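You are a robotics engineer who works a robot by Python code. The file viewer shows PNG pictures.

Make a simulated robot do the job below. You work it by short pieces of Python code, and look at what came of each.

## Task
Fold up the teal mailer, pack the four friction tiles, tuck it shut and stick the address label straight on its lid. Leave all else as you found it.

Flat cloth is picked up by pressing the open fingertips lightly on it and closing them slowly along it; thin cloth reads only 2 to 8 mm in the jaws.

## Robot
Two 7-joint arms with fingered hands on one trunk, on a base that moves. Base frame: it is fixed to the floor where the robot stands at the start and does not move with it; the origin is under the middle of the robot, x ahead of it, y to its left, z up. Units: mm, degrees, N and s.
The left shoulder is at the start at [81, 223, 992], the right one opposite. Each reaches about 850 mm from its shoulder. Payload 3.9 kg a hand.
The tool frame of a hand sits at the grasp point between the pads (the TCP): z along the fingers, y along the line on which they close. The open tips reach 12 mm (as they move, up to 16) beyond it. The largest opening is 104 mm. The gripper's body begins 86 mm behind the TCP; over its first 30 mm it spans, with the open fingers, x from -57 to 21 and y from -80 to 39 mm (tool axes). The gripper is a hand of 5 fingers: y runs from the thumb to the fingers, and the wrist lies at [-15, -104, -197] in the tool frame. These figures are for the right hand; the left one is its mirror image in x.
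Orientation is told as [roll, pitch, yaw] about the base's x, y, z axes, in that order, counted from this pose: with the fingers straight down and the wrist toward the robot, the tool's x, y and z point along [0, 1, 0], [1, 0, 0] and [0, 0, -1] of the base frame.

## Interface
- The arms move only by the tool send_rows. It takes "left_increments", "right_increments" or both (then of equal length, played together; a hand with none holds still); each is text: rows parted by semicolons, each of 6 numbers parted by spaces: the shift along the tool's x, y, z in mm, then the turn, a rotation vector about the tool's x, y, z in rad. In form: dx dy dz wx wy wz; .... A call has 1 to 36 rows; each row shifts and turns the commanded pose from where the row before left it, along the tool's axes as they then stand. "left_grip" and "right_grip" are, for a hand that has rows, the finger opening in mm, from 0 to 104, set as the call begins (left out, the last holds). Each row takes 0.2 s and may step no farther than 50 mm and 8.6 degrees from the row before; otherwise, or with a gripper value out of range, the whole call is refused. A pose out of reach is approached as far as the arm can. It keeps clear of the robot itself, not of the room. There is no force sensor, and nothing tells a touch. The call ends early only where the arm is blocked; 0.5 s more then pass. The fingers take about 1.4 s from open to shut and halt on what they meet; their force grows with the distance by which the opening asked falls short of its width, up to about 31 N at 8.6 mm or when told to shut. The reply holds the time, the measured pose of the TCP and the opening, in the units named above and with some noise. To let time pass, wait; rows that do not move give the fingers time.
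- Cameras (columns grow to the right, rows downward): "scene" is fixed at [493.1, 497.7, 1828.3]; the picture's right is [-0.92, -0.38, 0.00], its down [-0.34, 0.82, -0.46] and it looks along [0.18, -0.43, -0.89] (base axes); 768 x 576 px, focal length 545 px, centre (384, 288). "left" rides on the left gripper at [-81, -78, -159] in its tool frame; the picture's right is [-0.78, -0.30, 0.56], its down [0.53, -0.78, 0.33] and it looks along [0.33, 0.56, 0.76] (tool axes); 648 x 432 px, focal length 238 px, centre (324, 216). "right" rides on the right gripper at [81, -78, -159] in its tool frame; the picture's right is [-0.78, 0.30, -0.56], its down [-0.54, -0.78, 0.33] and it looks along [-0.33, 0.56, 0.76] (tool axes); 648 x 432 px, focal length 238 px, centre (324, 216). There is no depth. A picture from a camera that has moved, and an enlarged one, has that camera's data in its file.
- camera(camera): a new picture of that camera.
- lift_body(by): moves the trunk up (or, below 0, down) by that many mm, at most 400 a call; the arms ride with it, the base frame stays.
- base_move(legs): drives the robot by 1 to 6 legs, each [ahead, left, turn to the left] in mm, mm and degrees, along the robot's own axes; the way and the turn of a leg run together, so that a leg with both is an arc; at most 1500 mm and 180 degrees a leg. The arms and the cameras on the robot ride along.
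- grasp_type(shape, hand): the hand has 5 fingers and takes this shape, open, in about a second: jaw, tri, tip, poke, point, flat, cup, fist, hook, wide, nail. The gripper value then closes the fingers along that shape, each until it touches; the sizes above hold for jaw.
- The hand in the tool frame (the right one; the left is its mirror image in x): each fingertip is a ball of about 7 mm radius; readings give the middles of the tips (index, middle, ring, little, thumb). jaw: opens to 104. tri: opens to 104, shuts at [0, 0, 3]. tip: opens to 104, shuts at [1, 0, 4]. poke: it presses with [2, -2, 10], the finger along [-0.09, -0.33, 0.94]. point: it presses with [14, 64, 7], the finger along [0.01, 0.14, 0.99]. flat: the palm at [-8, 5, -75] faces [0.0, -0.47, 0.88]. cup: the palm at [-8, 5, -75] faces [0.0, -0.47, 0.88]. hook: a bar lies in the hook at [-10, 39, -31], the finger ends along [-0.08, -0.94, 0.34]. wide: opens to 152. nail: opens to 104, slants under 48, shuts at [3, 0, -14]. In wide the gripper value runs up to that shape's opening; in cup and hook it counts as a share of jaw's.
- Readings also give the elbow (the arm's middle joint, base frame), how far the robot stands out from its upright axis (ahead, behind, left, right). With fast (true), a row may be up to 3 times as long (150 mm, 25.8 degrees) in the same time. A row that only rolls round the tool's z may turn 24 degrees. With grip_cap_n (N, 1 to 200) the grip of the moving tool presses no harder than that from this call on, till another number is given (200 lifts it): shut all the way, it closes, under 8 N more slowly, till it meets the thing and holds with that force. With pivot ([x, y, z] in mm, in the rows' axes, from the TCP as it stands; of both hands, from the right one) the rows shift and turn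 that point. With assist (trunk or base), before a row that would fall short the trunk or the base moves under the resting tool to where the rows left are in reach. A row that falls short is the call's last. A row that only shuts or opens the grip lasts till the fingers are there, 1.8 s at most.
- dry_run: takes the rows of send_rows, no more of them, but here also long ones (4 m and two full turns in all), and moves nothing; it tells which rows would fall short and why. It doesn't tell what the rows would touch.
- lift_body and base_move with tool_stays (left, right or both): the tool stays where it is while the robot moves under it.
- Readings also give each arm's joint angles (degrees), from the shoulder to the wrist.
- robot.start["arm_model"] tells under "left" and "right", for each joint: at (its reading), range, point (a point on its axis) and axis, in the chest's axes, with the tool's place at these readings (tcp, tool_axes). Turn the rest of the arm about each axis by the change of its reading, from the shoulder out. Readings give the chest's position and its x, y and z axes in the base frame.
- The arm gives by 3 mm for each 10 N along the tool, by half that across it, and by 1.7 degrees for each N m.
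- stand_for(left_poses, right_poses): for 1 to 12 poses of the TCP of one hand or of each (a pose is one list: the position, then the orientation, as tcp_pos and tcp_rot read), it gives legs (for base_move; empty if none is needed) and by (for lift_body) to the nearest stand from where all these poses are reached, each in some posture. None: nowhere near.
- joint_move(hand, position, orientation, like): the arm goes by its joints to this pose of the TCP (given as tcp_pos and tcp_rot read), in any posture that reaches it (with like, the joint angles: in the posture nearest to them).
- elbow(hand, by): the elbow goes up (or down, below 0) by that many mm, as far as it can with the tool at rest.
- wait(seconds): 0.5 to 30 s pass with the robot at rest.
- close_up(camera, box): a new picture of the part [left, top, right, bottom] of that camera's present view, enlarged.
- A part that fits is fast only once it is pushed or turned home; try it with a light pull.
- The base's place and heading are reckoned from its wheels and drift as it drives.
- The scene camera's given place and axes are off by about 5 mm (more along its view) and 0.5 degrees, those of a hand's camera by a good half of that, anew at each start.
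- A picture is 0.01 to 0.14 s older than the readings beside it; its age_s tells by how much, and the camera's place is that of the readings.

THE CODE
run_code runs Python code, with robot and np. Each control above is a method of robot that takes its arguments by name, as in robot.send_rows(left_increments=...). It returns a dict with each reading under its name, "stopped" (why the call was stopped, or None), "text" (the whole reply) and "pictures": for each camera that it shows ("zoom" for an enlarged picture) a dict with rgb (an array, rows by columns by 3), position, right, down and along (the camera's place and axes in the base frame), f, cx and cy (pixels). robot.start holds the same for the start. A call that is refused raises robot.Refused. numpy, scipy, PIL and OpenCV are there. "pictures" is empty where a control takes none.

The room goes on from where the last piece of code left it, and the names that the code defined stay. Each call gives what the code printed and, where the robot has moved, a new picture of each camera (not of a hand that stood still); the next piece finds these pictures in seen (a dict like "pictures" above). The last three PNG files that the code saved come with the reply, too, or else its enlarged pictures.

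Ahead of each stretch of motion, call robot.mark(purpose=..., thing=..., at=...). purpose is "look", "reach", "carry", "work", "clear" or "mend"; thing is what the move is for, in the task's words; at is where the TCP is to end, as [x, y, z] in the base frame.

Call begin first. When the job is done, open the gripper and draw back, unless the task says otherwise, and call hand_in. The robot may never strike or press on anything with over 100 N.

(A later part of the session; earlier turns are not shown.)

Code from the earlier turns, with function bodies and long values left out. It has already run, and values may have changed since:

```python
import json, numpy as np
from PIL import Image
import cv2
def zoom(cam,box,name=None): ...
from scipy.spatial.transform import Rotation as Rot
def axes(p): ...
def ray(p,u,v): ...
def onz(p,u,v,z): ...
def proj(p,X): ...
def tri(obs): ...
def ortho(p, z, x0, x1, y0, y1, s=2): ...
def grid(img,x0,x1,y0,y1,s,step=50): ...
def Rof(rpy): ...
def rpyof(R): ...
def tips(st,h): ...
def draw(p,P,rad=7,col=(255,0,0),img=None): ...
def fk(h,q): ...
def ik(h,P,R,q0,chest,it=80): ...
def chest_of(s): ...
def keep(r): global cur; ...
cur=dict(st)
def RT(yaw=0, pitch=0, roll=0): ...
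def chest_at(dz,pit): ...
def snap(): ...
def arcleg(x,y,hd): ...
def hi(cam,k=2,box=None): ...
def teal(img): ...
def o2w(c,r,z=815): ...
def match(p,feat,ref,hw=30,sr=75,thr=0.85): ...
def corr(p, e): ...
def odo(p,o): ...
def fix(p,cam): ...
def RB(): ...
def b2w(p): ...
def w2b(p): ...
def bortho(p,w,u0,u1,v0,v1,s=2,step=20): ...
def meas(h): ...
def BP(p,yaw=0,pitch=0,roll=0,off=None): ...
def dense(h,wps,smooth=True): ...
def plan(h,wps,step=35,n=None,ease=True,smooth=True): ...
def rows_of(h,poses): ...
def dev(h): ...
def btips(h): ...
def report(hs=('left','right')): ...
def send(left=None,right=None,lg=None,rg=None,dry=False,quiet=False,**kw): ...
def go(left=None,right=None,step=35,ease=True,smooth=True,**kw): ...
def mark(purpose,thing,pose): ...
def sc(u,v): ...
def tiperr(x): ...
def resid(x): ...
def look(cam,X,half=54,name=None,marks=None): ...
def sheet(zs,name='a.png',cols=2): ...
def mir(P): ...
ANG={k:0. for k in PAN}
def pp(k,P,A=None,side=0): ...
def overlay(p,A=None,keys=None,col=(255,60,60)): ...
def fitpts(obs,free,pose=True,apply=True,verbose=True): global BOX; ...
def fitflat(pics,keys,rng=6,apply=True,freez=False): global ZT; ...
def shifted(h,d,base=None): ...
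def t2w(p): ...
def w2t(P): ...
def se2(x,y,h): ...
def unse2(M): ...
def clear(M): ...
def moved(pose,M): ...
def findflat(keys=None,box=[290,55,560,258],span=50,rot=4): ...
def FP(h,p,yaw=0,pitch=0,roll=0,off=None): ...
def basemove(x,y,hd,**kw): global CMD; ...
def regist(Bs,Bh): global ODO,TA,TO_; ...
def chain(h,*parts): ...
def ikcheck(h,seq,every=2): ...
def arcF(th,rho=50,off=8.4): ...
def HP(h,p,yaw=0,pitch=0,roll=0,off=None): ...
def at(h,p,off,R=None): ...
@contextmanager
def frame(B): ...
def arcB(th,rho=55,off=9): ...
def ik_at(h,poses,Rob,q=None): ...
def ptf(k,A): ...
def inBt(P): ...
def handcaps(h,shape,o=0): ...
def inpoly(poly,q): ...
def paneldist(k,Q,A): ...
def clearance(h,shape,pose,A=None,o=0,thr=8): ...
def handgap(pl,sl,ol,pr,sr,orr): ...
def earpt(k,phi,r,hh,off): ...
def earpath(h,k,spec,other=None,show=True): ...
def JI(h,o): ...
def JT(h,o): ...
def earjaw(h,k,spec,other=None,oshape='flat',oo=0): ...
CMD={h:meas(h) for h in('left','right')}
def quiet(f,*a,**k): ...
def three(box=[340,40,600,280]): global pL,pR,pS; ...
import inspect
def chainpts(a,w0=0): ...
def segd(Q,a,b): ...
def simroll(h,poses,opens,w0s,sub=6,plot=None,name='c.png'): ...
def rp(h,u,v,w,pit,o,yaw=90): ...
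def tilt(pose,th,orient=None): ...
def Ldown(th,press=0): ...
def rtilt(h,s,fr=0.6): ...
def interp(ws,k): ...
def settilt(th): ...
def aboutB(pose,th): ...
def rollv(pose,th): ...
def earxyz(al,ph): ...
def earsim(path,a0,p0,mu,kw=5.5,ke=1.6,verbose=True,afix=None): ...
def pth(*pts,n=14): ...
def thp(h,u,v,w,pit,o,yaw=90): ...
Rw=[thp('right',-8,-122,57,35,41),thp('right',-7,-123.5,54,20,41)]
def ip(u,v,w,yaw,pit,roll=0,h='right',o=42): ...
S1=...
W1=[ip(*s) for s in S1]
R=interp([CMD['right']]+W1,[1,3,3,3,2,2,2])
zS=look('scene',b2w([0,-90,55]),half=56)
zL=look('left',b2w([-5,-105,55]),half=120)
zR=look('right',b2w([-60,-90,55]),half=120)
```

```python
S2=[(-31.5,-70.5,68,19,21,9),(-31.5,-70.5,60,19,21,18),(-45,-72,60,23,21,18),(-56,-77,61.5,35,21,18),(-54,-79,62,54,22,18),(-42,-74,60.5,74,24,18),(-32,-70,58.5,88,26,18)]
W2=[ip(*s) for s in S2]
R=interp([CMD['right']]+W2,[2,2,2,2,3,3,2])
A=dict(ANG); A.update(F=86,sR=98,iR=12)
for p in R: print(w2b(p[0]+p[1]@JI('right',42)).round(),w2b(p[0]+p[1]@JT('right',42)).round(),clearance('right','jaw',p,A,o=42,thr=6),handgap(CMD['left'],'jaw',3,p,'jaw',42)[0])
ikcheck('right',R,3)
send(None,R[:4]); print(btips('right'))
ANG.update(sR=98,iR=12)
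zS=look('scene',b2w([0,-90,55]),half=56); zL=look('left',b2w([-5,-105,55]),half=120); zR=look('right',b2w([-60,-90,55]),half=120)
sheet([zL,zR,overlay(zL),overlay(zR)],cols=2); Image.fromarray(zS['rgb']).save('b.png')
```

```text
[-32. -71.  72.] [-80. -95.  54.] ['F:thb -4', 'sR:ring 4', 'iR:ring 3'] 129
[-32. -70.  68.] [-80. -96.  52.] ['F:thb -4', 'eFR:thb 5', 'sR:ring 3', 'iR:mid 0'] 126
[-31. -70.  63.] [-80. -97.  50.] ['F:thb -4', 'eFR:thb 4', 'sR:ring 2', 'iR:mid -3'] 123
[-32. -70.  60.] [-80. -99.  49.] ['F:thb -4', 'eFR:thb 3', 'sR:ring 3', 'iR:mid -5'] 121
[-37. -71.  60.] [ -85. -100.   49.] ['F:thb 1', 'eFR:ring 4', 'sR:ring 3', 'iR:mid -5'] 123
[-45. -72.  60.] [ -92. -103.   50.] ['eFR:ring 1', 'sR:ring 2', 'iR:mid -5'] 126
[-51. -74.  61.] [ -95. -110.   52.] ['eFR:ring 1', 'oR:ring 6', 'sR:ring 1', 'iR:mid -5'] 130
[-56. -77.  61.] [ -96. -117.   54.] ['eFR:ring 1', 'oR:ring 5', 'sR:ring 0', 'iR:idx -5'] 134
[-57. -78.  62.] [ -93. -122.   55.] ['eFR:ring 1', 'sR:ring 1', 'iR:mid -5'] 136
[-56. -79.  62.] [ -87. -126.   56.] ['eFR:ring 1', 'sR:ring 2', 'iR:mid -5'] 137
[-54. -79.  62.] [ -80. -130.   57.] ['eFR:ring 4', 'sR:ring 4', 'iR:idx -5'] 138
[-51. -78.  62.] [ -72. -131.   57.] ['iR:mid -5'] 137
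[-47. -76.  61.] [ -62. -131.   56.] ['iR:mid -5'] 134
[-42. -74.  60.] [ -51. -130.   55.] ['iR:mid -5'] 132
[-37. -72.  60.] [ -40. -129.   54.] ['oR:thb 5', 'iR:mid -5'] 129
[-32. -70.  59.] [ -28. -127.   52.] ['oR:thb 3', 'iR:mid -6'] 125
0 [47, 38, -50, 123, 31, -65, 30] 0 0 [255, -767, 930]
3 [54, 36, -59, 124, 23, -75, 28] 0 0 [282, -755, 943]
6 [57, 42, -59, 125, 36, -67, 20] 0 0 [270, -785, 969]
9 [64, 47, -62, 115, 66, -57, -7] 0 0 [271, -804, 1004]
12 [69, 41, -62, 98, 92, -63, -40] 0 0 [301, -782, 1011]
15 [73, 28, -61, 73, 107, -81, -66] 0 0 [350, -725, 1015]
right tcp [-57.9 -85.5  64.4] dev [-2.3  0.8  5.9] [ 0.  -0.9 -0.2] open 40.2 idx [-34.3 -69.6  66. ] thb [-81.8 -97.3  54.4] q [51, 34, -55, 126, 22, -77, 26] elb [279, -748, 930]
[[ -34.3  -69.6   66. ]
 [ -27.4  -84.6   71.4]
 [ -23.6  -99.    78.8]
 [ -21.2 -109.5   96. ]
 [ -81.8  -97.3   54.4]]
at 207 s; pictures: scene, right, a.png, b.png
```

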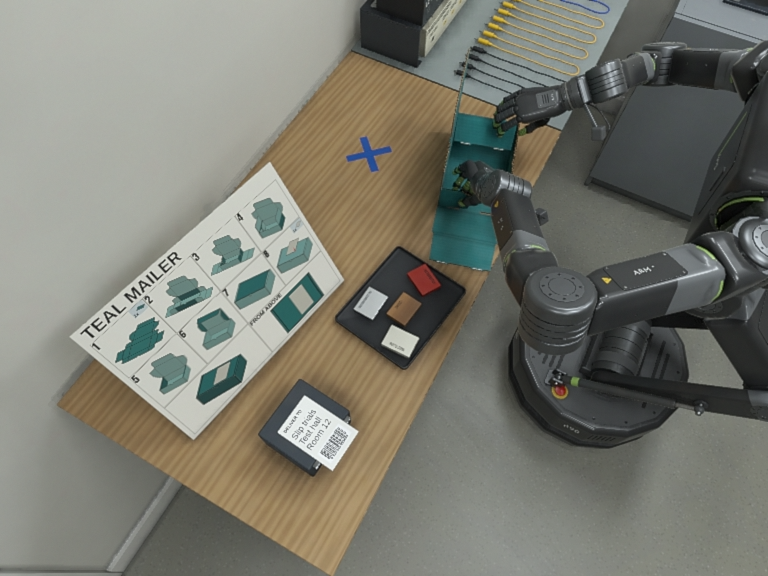

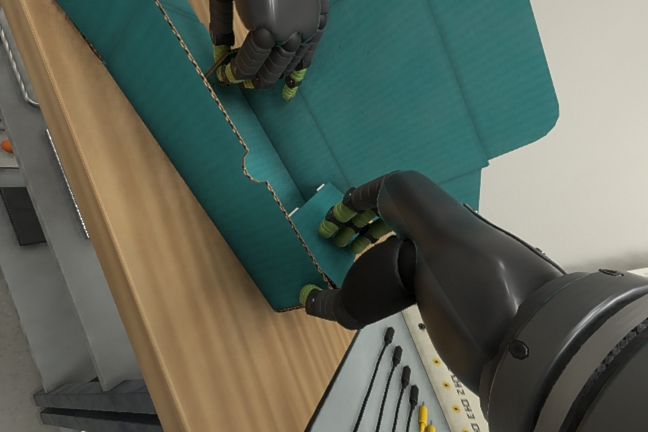

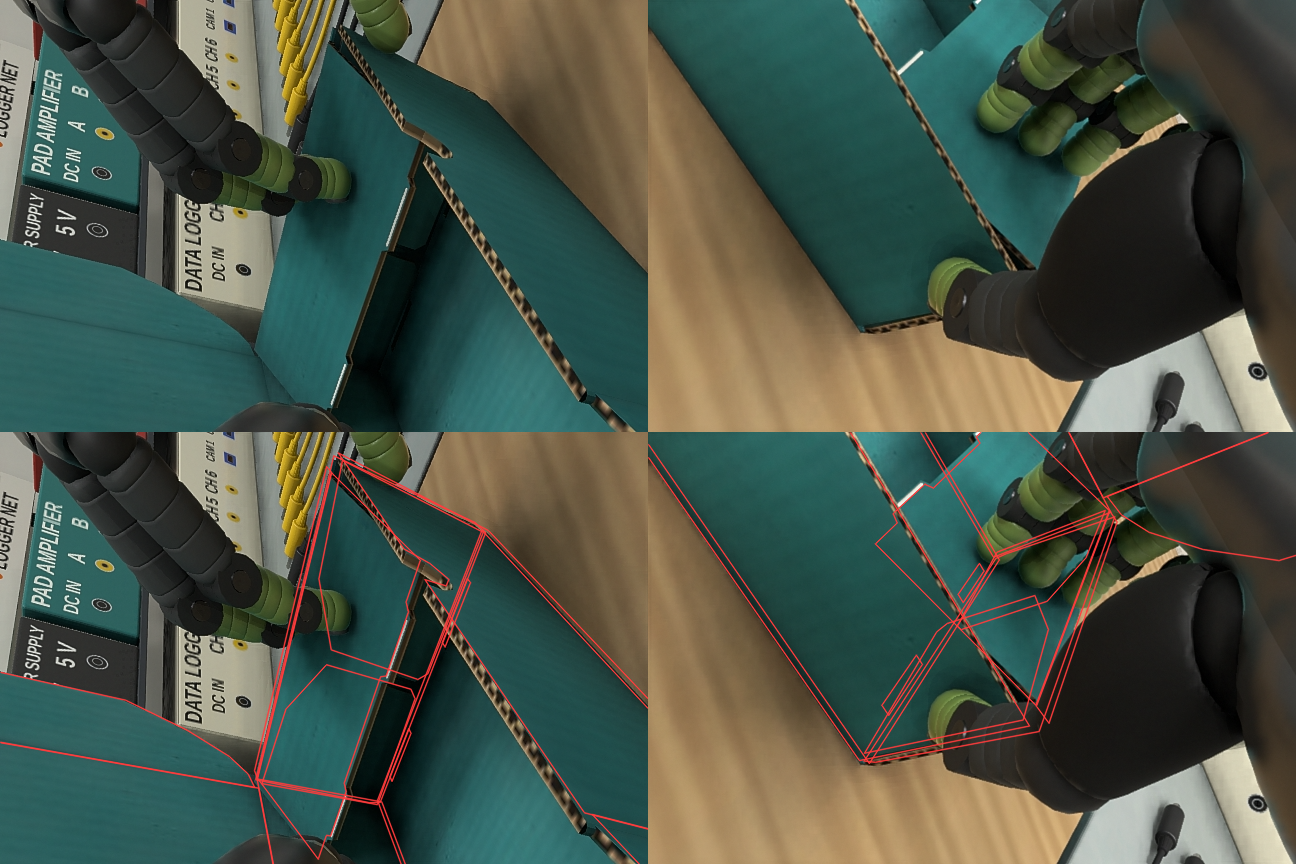

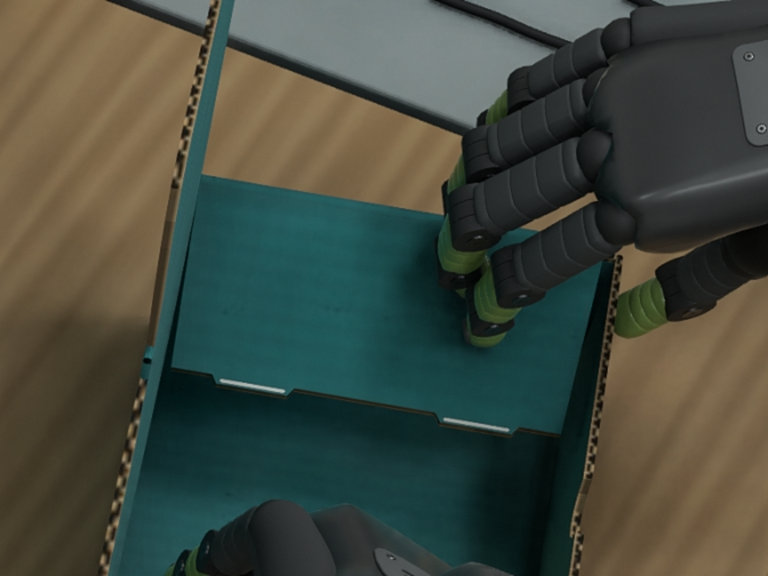

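```python
S2=[(-45,-71,61.5,23,21,18),(-55,-77,63.5,35,21,18),(-53,-78,64,54,22,18),(-42,-73,61.5,74,24,18),(-30,-67,58.5,88,26,18)]
R=interp([CMD['right']]+[ip(*s) for s in S2],[2,2,3,3,2])
send(None,R); print(btips('right'))
ANG.update(sR=96,iR=12,F=87)
zS=look('scene',b2w([0,-90,55]),half=56); zL=look('left',b2w([-5,-105,55]),half=120); zR=look('right',b2w([-50,-100,50]),half=120)
sheet([zL,zR,overlay(zL),overlay(zR)],cols=2); Image.fromarray(zS['rgb']).save('b.png')
```

```text
right tcp [-26.2 -96.1  58.6] dev [-1.2 -0.7 -0. ] [-0.1  0.  -0.1] open 42.6 idx [-31.6 -68.1  58.4] thb [ -26.8 -125.7   51.5] q [69, 27, -54, 74, 101, -84, -64] elb [352, -719, 999]
[[ -31.6  -68.1   58.4]
 [ -14.3  -67.2   58.6]
 [   2.1  -68.6   61.5]
 [  17.2  -68.6   75.1]
 [ -26.8 -125.7   51.5]]
at 210 s; pictures: scene, right, a.png, b.png
```

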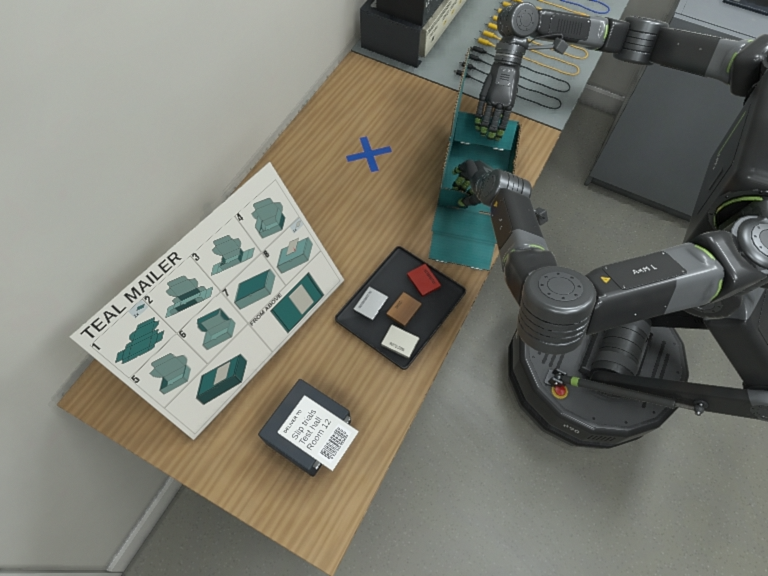

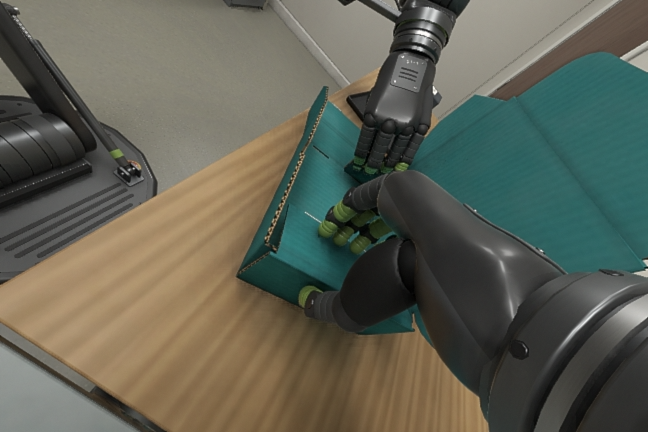

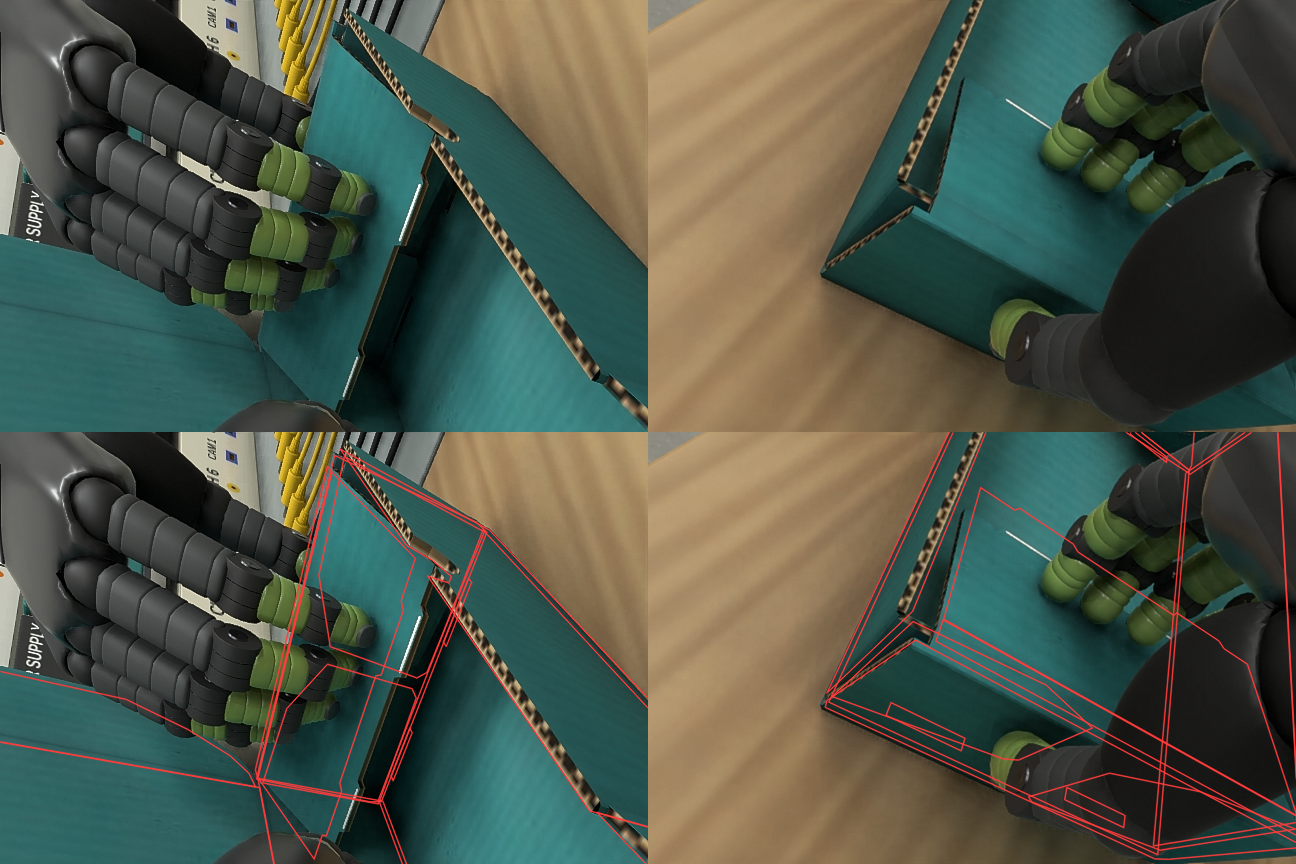

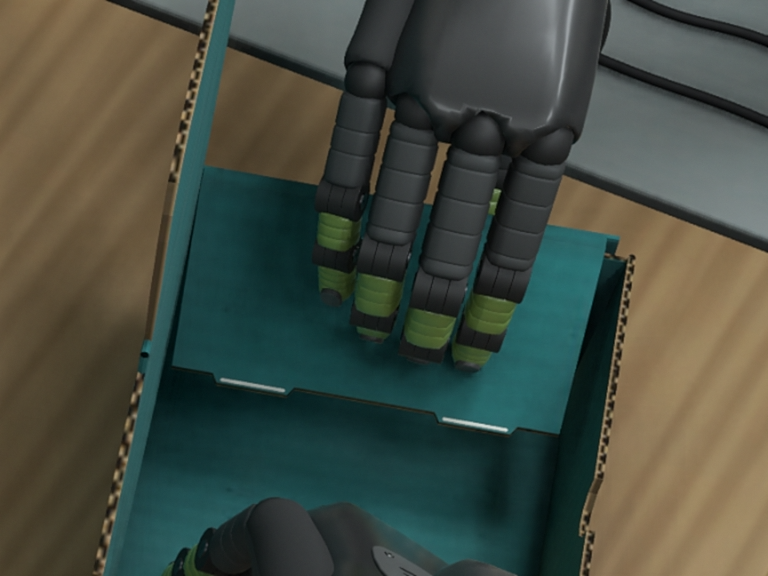

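```python
def tp_(v,w,pit=0,u=-22,h='right'): return HP(h,[u,v if h=='right' else -v,w],90,pit)
mark('work','teal mailer, right side wall',tp_(-110,28))
R=interp([CMD['right'],tp_(-92.5,50,4,-24),tp_(-93,43,1,-23),tp_(-95,39,0)],[2,2,1])
send(None,R); print(btips('right')[[0,1,4]].tolist())
send(None,interp([CMD['right'],tp_(-99,35),tp_(-102,32)],[1,1]),rg=28); print(btips('right')[[0,1,4]].tolist())
ANG.update(oR=86,sR=96,iR=58)
zS=look('scene',b2w([0,-90,55]),half=56); zL=look('left',b2w([-5,-105,45]),half=120); zR=look('right',b2w([-50,-100,40]),half=120)
sheet([zL,zR,overlay(zL),overlay(zR)],cols=2); Image.fromarray(zS['rgb']).save('b.png')
```

```text
right tcp [-23.2 -96.2  40.1] dev [-1.2 -1.2  1.1] [-0.1 -0.1  0.4] open 41.6 idx [-29.7 -68.8  36. ] thb [ -22.7 -123.9   37.5] q [71, 24, -58, 73, 96, -86, -64] elb [362, -703, 1005]
[[-29.7, -68.8, 36.0], [-10.7, -67.7, 36.7], [-22.7, -123.9, 37.5]]
right tcp [ -24.1 -101.7   31.6] dev [-2.1  0.3 -0.4] [-0.2 -0.1  0.4] open 35.9 idx [-30.3 -75.7  27.9] thb [ -24.1 -122.6   30. ] q [71, 25, -58, 72, 96, -86, -65] elb [358, -706, 1001]
[[-30.3, -75.7, 27.9], [-13.2, -75.4, 27.7], [-24.1, -122.6, 30.0]]
at 213 s; pictures: scene, right, a.png, b.png
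```

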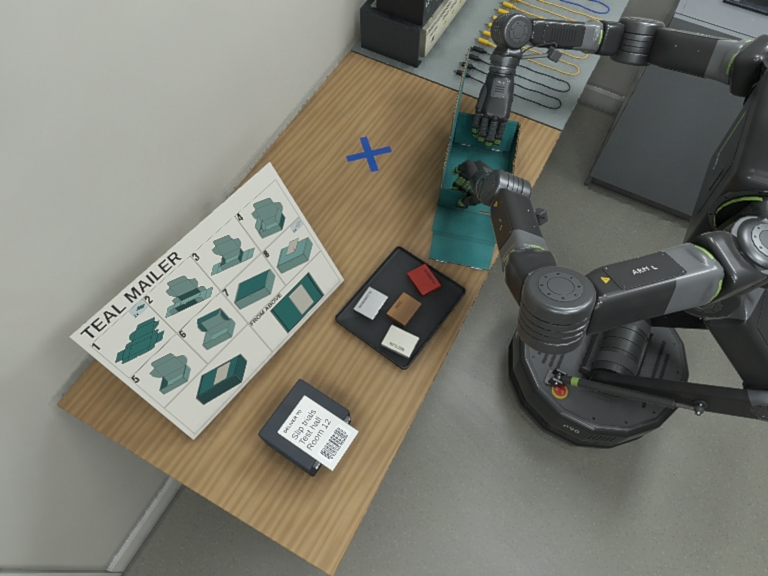

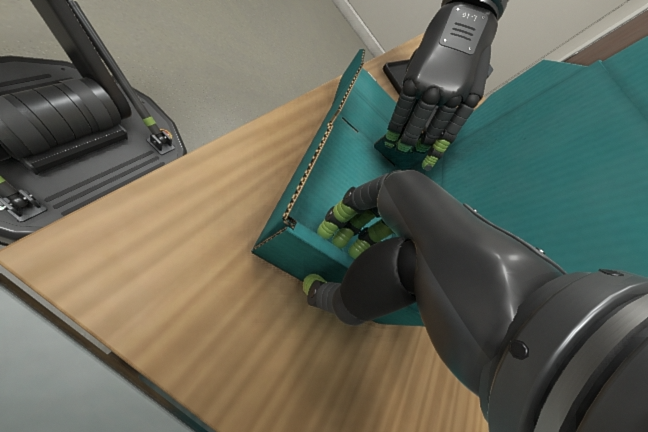

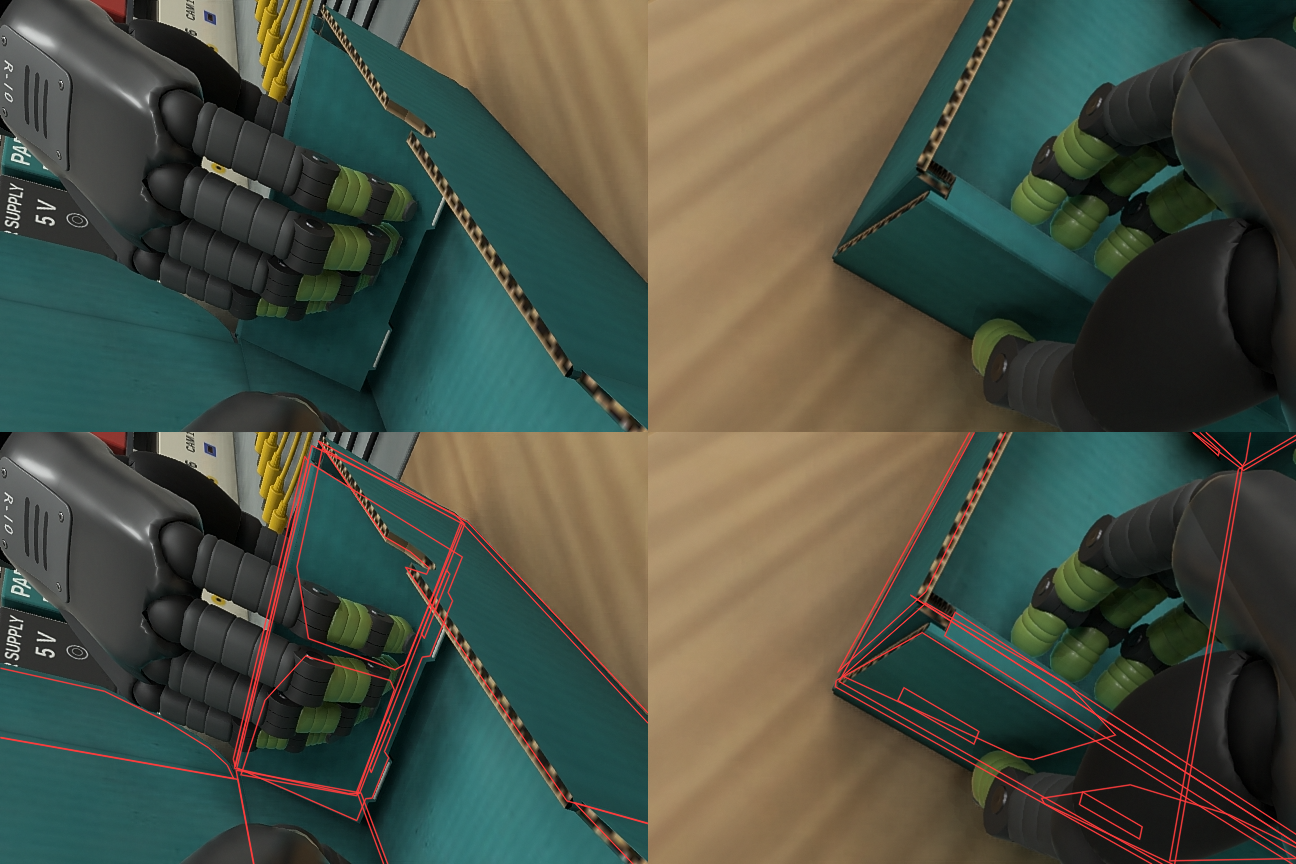

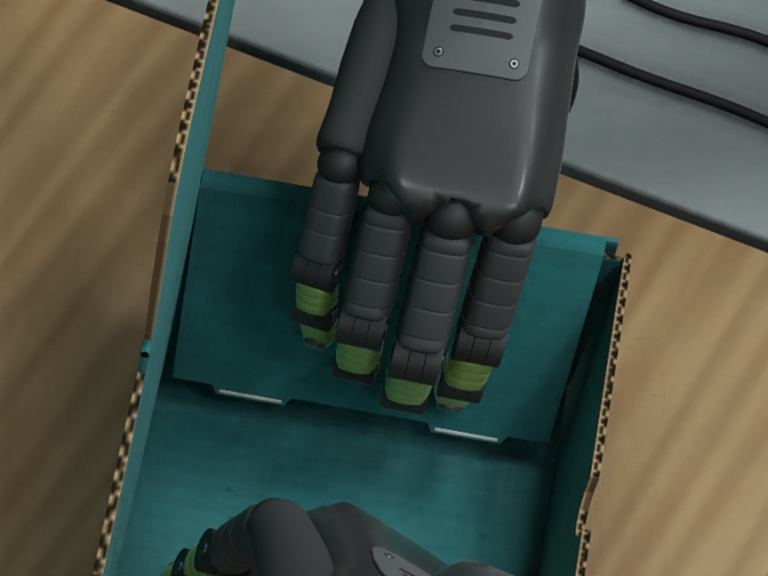

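```python
send(None,interp([CMD['right'],tp_(-105,30),tp_(-108,29)],[2,2]),rg=0); print(btips('right')[[0,1,2,4]].tolist(),cur['clock'])
zS=look('scene',b2w([0,-90,55]),half=56); zL=look('left',b2w([-5,-105,35]),half=120); zR=look('right',b2w([-50,-100,40]),half=120)
ANG.update(oR=88,sR=90,iR=82)
sheet([zL,zR,overlay(zL),overlay(zR)],cols=2); Image.fromarray(zS['rgb']).save('b.png')
```

```text
right tcp [ -22.6 -108.5   29.9] dev [-0.6 -0.5  0.9] [-0.1 -0.1  0.3] open 24.1 idx [-28.8 -88.3  25.6] thb [ -22.5 -121.1   28.1] q [70, 25, -58, 72, 96, -86, -66] elb [357, -709, 1000]
[[-28.8, -88.3, 25.6], [-11.8, -88.5, 25.1], [5.3, -88.0, 30.1], [-22.5, -121.1, 28.1]] 214.2
at 214 s; pictures: scene, right, a.png, b.png
```

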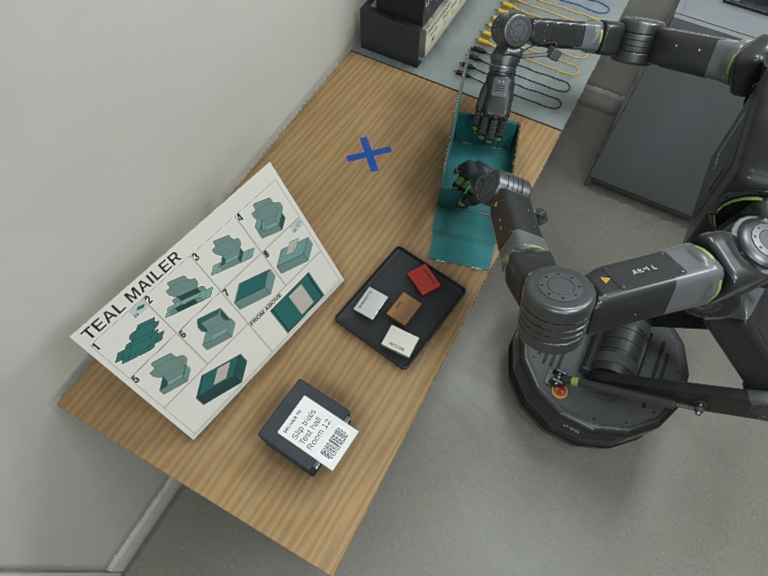

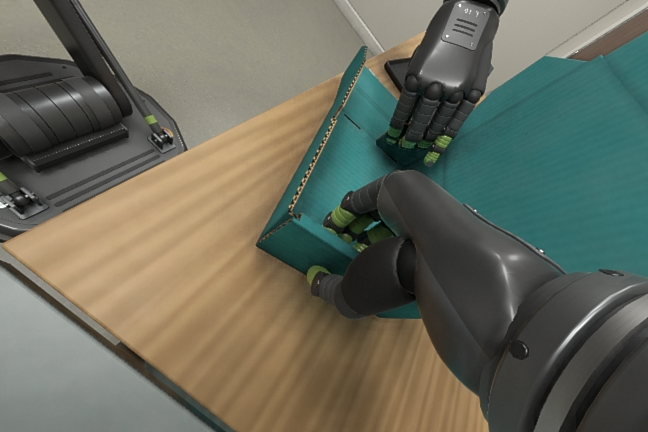

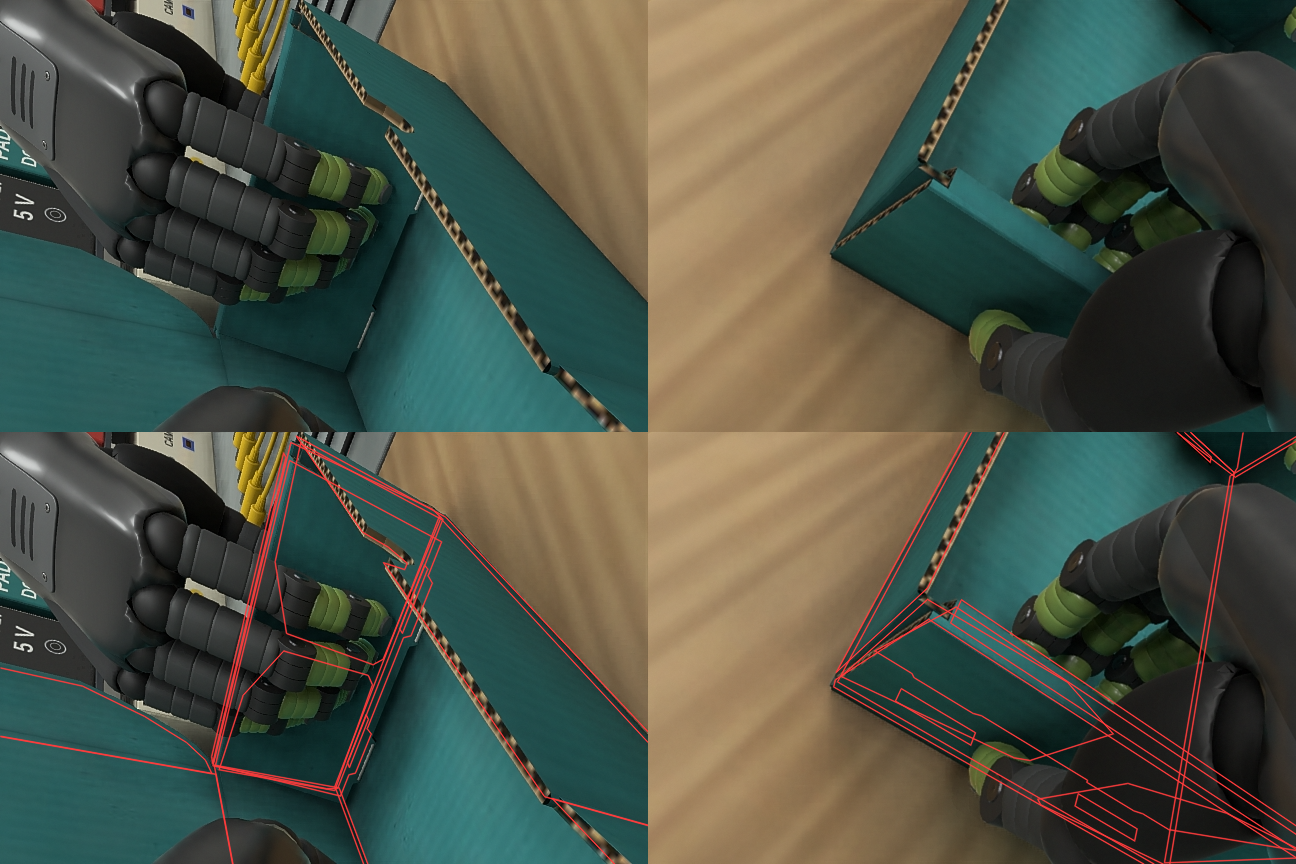

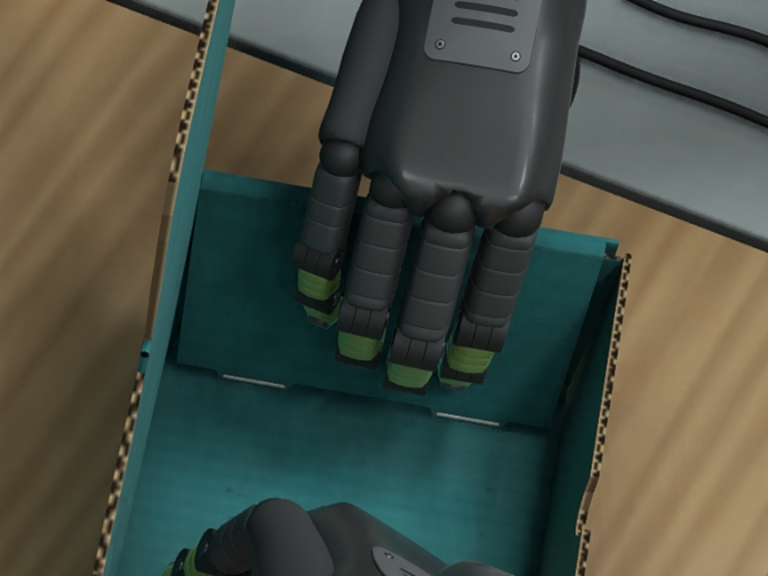

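```python
send(None,[tp_(-109,29)]*7,rg=0); print(btips('right')[[0,1,2,4]].tolist(),cur['clock'])
zS=look('scene',b2w([0,-90,55]),half=56); zL=look('left',b2w([-5,-105,35]),half=120); zR=look('right',b2w([-50,-100,40]),half=120)
ANG.update(oR=89,sR=90,iR=88)
sheet([zL,zR,overlay(zL),overlay(zR)],cols=2); Image.fromarray(zS['rgb']).save('b.png')
```

```text
right tcp [ -22.4 -112.5   27.9] dev [-0.4 -3.5 -1.1] [-0.2 -0.   0.3] open 13.4 idx [ -27.  -100.1   24.7] thb [ -23.7 -118.    28.2] q [70, 25, -58, 72, 96, -86, -66] elb [357, -709, 1001]
[[-27.0, -100.1, 24.7], [-12.2, -99.2, 25.3], [4.4, -98.3, 29.2], [-23.7, -118.0, 28.2]] 216.2
at 216 s; pictures: scene, right, a.png, b.png
```

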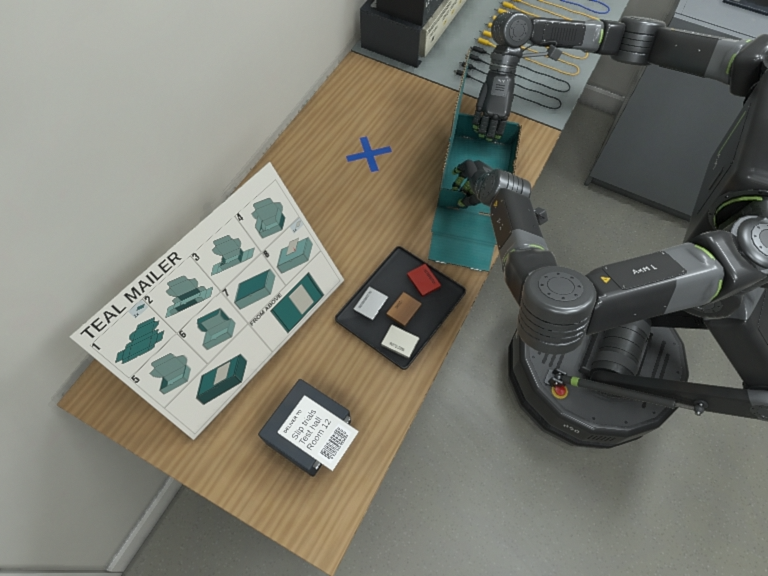

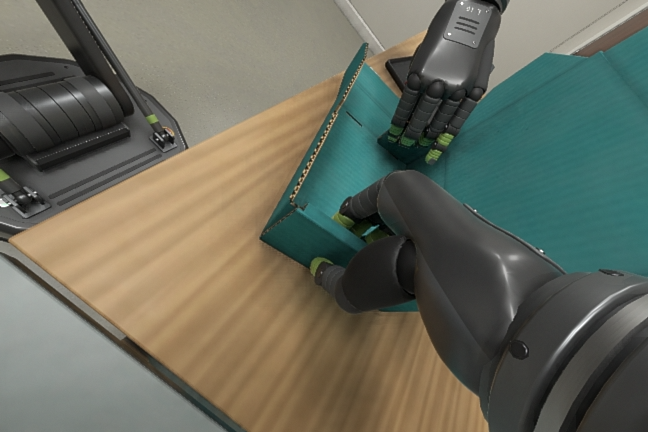

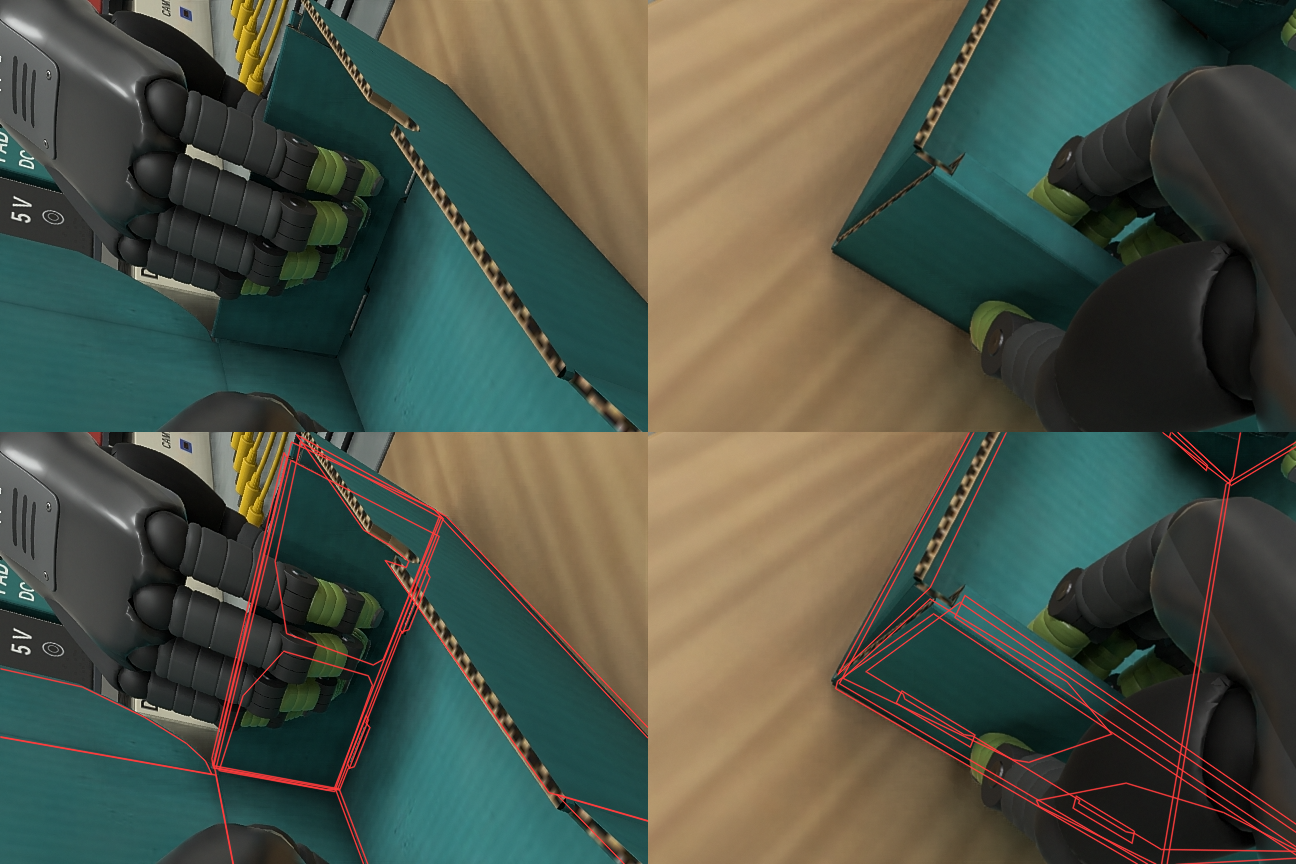

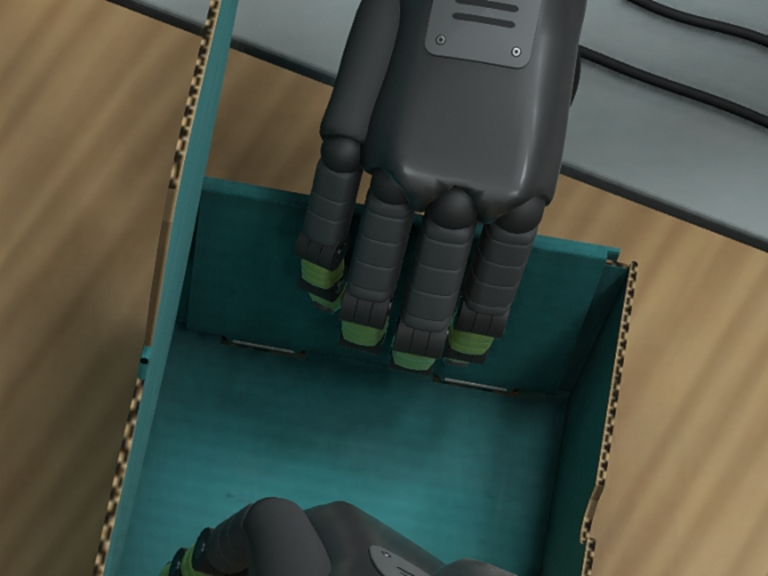

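```python
z1=look('left',b2w([38,-105,3]),half=27); z2=look('left',b2w([-30,-105,3]),half=27); z3=look('scene',b2w([38,-105,3]),half=16); z4=look('scene',b2w([-38,-105,3]),half=16); z5=look('right',b2w([-68,-110,68]),half=27); z6=look('left',b2w([66,-108,68]),half=27)
sheet([z1,z2,z5,z6],cols=2); sheet([z3,z4],'b.png')
```

```text
at 216 s; pictures: a.png, b.png
```

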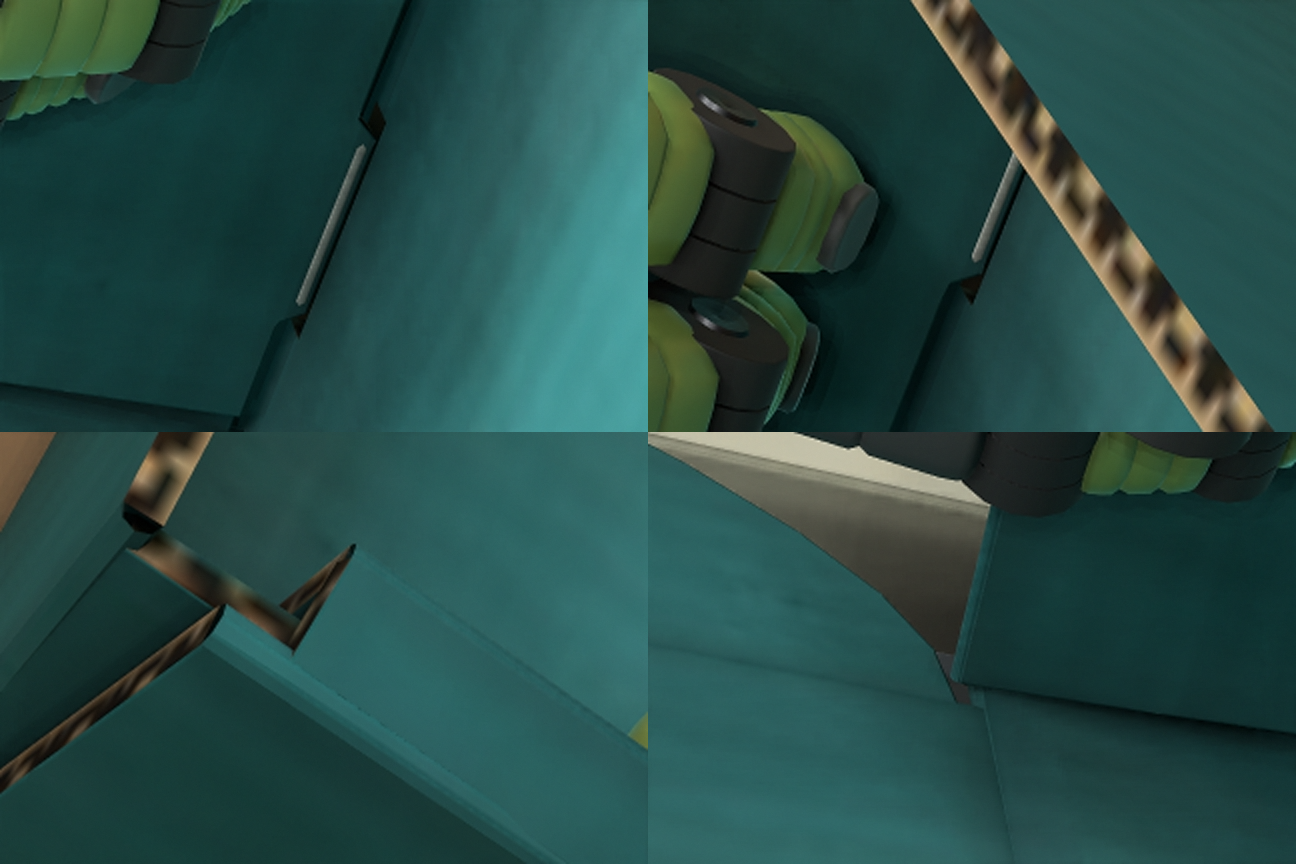

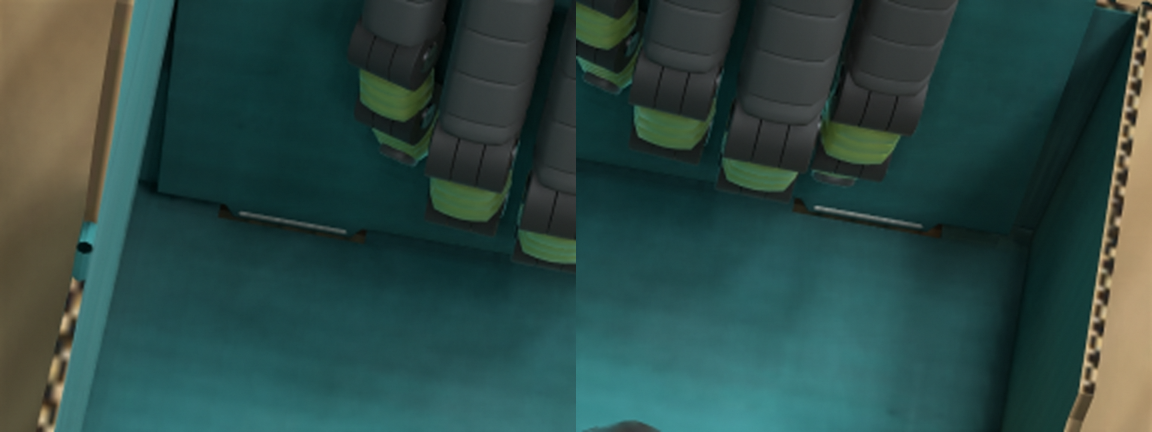

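```python
send(None,plan('right',[tp_(-110,20)],n=3)+[tp_(-110,20)]); print(btips('right')[[0,1,2,4]].tolist(),cur['clock'])
def tabs_R():
    z1=look('left',b2w([38,-105,3]),half=27); z2=look('left',b2w([-30,-105,3]),half=27); z3=look('scene',b2w([38,-105,3]),half=16); z4=look('scene',b2w([-38,-105,3]),half=16); z5=look('right',b2w([-68,-110,68]),half=27); z6=look('left',b2w([66,-108,68]),half=27)
    sheet([z1,z2,z5,z6],cols=2); sheet([z3,z4],'b.png')
tabs_R()
```

```text
right tcp [ -22.6 -111.3   27.8] dev [-0.6 -1.3  7.8] [ 0.  -0.3  0.5] open 10.9 idx [ -29.6 -100.6   24.8] thb [ -24.3 -118.8   27.4] q [70, 25, -58, 71, 96, -86, -67] elb [356, -708, 997]
[[-29.6, -100.6, 24.8], [-10.9, -99.1, 25.2], [5.8, -99.9, 28.8], [-24.3, -118.8, 27.4]] 217.4
at 217 s; pictures: scene, a.png, b.png
```

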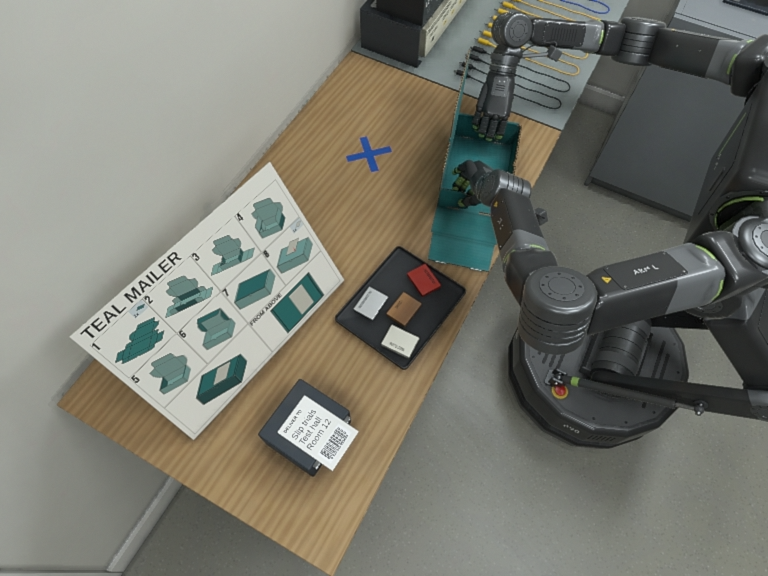

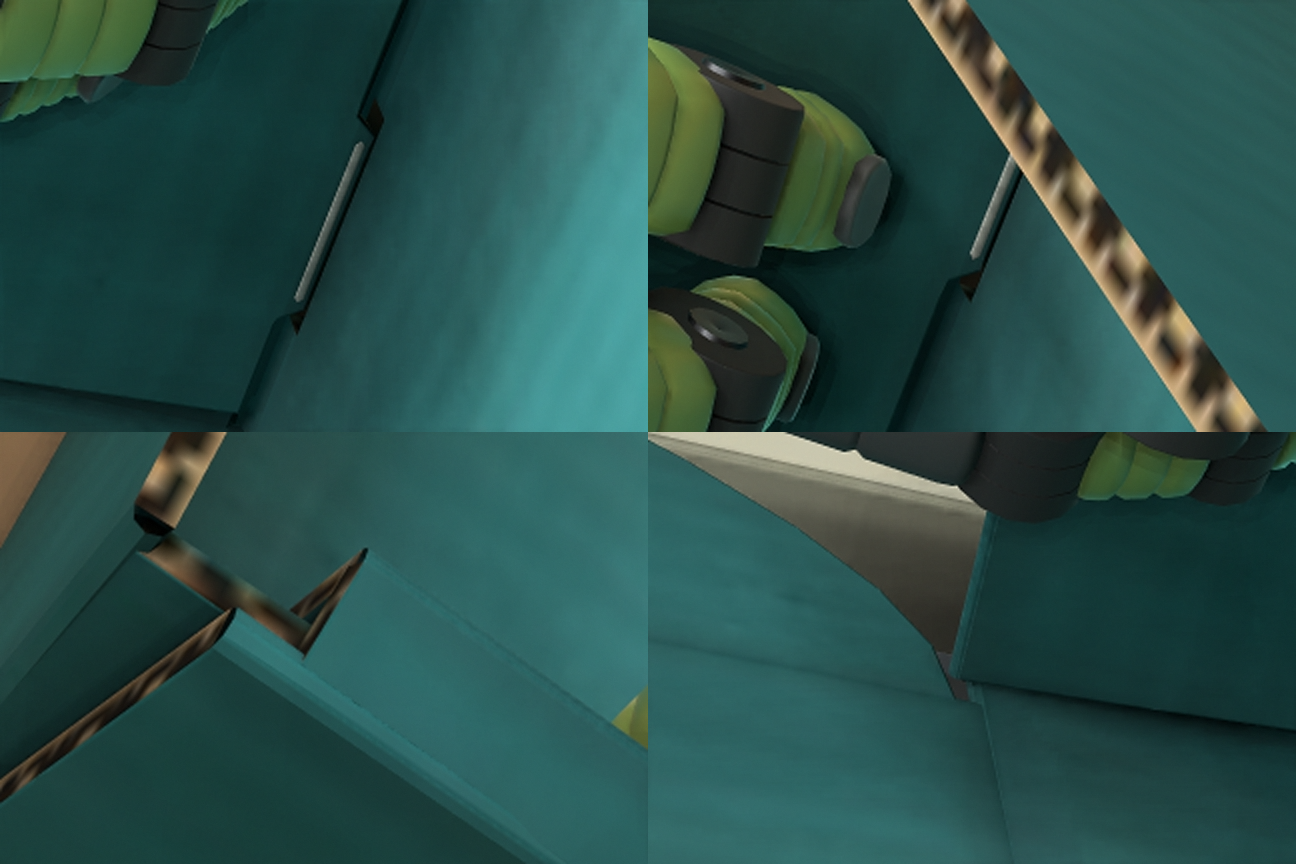

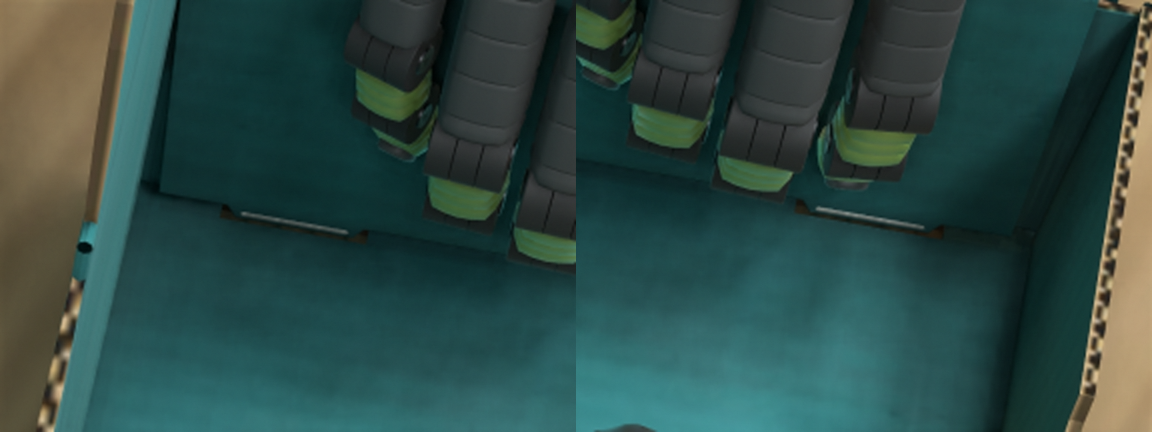

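```python
z1=look('left',b2w([38,-105,3]),half=27); z3=look('scene',b2w([38,-105,3]),half=16); z5=look('right',b2w([-68,-110,68]),half=27)
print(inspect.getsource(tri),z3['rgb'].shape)
def onv(p,uv,v):
    o,d=ray(p,*uv); o=w2b(o); d=d@RB(); return o+d*(v-o[1])/d[1]
def onw(p,uv,w):
    o,d=ray(p,*uv); o=w2b(o); d=d@RB(); return o+d*(w-o[2])/d[2]
print('left dir',(ray(z1,330,220)[1]@RB()).round(2),'scene dir',(ray(z3,380,290)[1]@RB()).round(2))
for nm,uv in(('rim a',(383,118)),('rim b',(298,333))): print(nm,onw(z1,uv,2.8).round(1))
for nm,uv in(('bead a',(359,145)),('bead b',(298,298)),('tab root a',(358,117)),('wall corner',(232,412))): print(nm,[onv(z1,uv,v).round(1).tolist() for v in(-105,-106)])
Image.fromarray(z3['rgb']).save('b.png'); Image.fromarray(cv2.resize(np.clip(z1['rgb'][60:380,200:440].astype(float)*2.2,0,255).astype(np.uint8),None,fx=3,fy=3,interpolation=cv2.INTER_CUBIC)).save('a.png')
```

```text
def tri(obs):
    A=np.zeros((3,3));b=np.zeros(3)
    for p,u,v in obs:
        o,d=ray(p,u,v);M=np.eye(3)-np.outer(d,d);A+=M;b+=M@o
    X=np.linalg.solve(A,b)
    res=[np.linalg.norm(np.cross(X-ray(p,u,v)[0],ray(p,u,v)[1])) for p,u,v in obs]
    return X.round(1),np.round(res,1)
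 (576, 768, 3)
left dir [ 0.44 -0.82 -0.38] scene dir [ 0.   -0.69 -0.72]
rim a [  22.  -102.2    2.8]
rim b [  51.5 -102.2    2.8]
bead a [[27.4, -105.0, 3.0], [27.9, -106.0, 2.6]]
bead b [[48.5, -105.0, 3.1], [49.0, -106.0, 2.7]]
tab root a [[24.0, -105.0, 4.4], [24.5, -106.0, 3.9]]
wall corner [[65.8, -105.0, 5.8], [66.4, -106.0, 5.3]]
at 217 s; pictures: b.png, a.png
```

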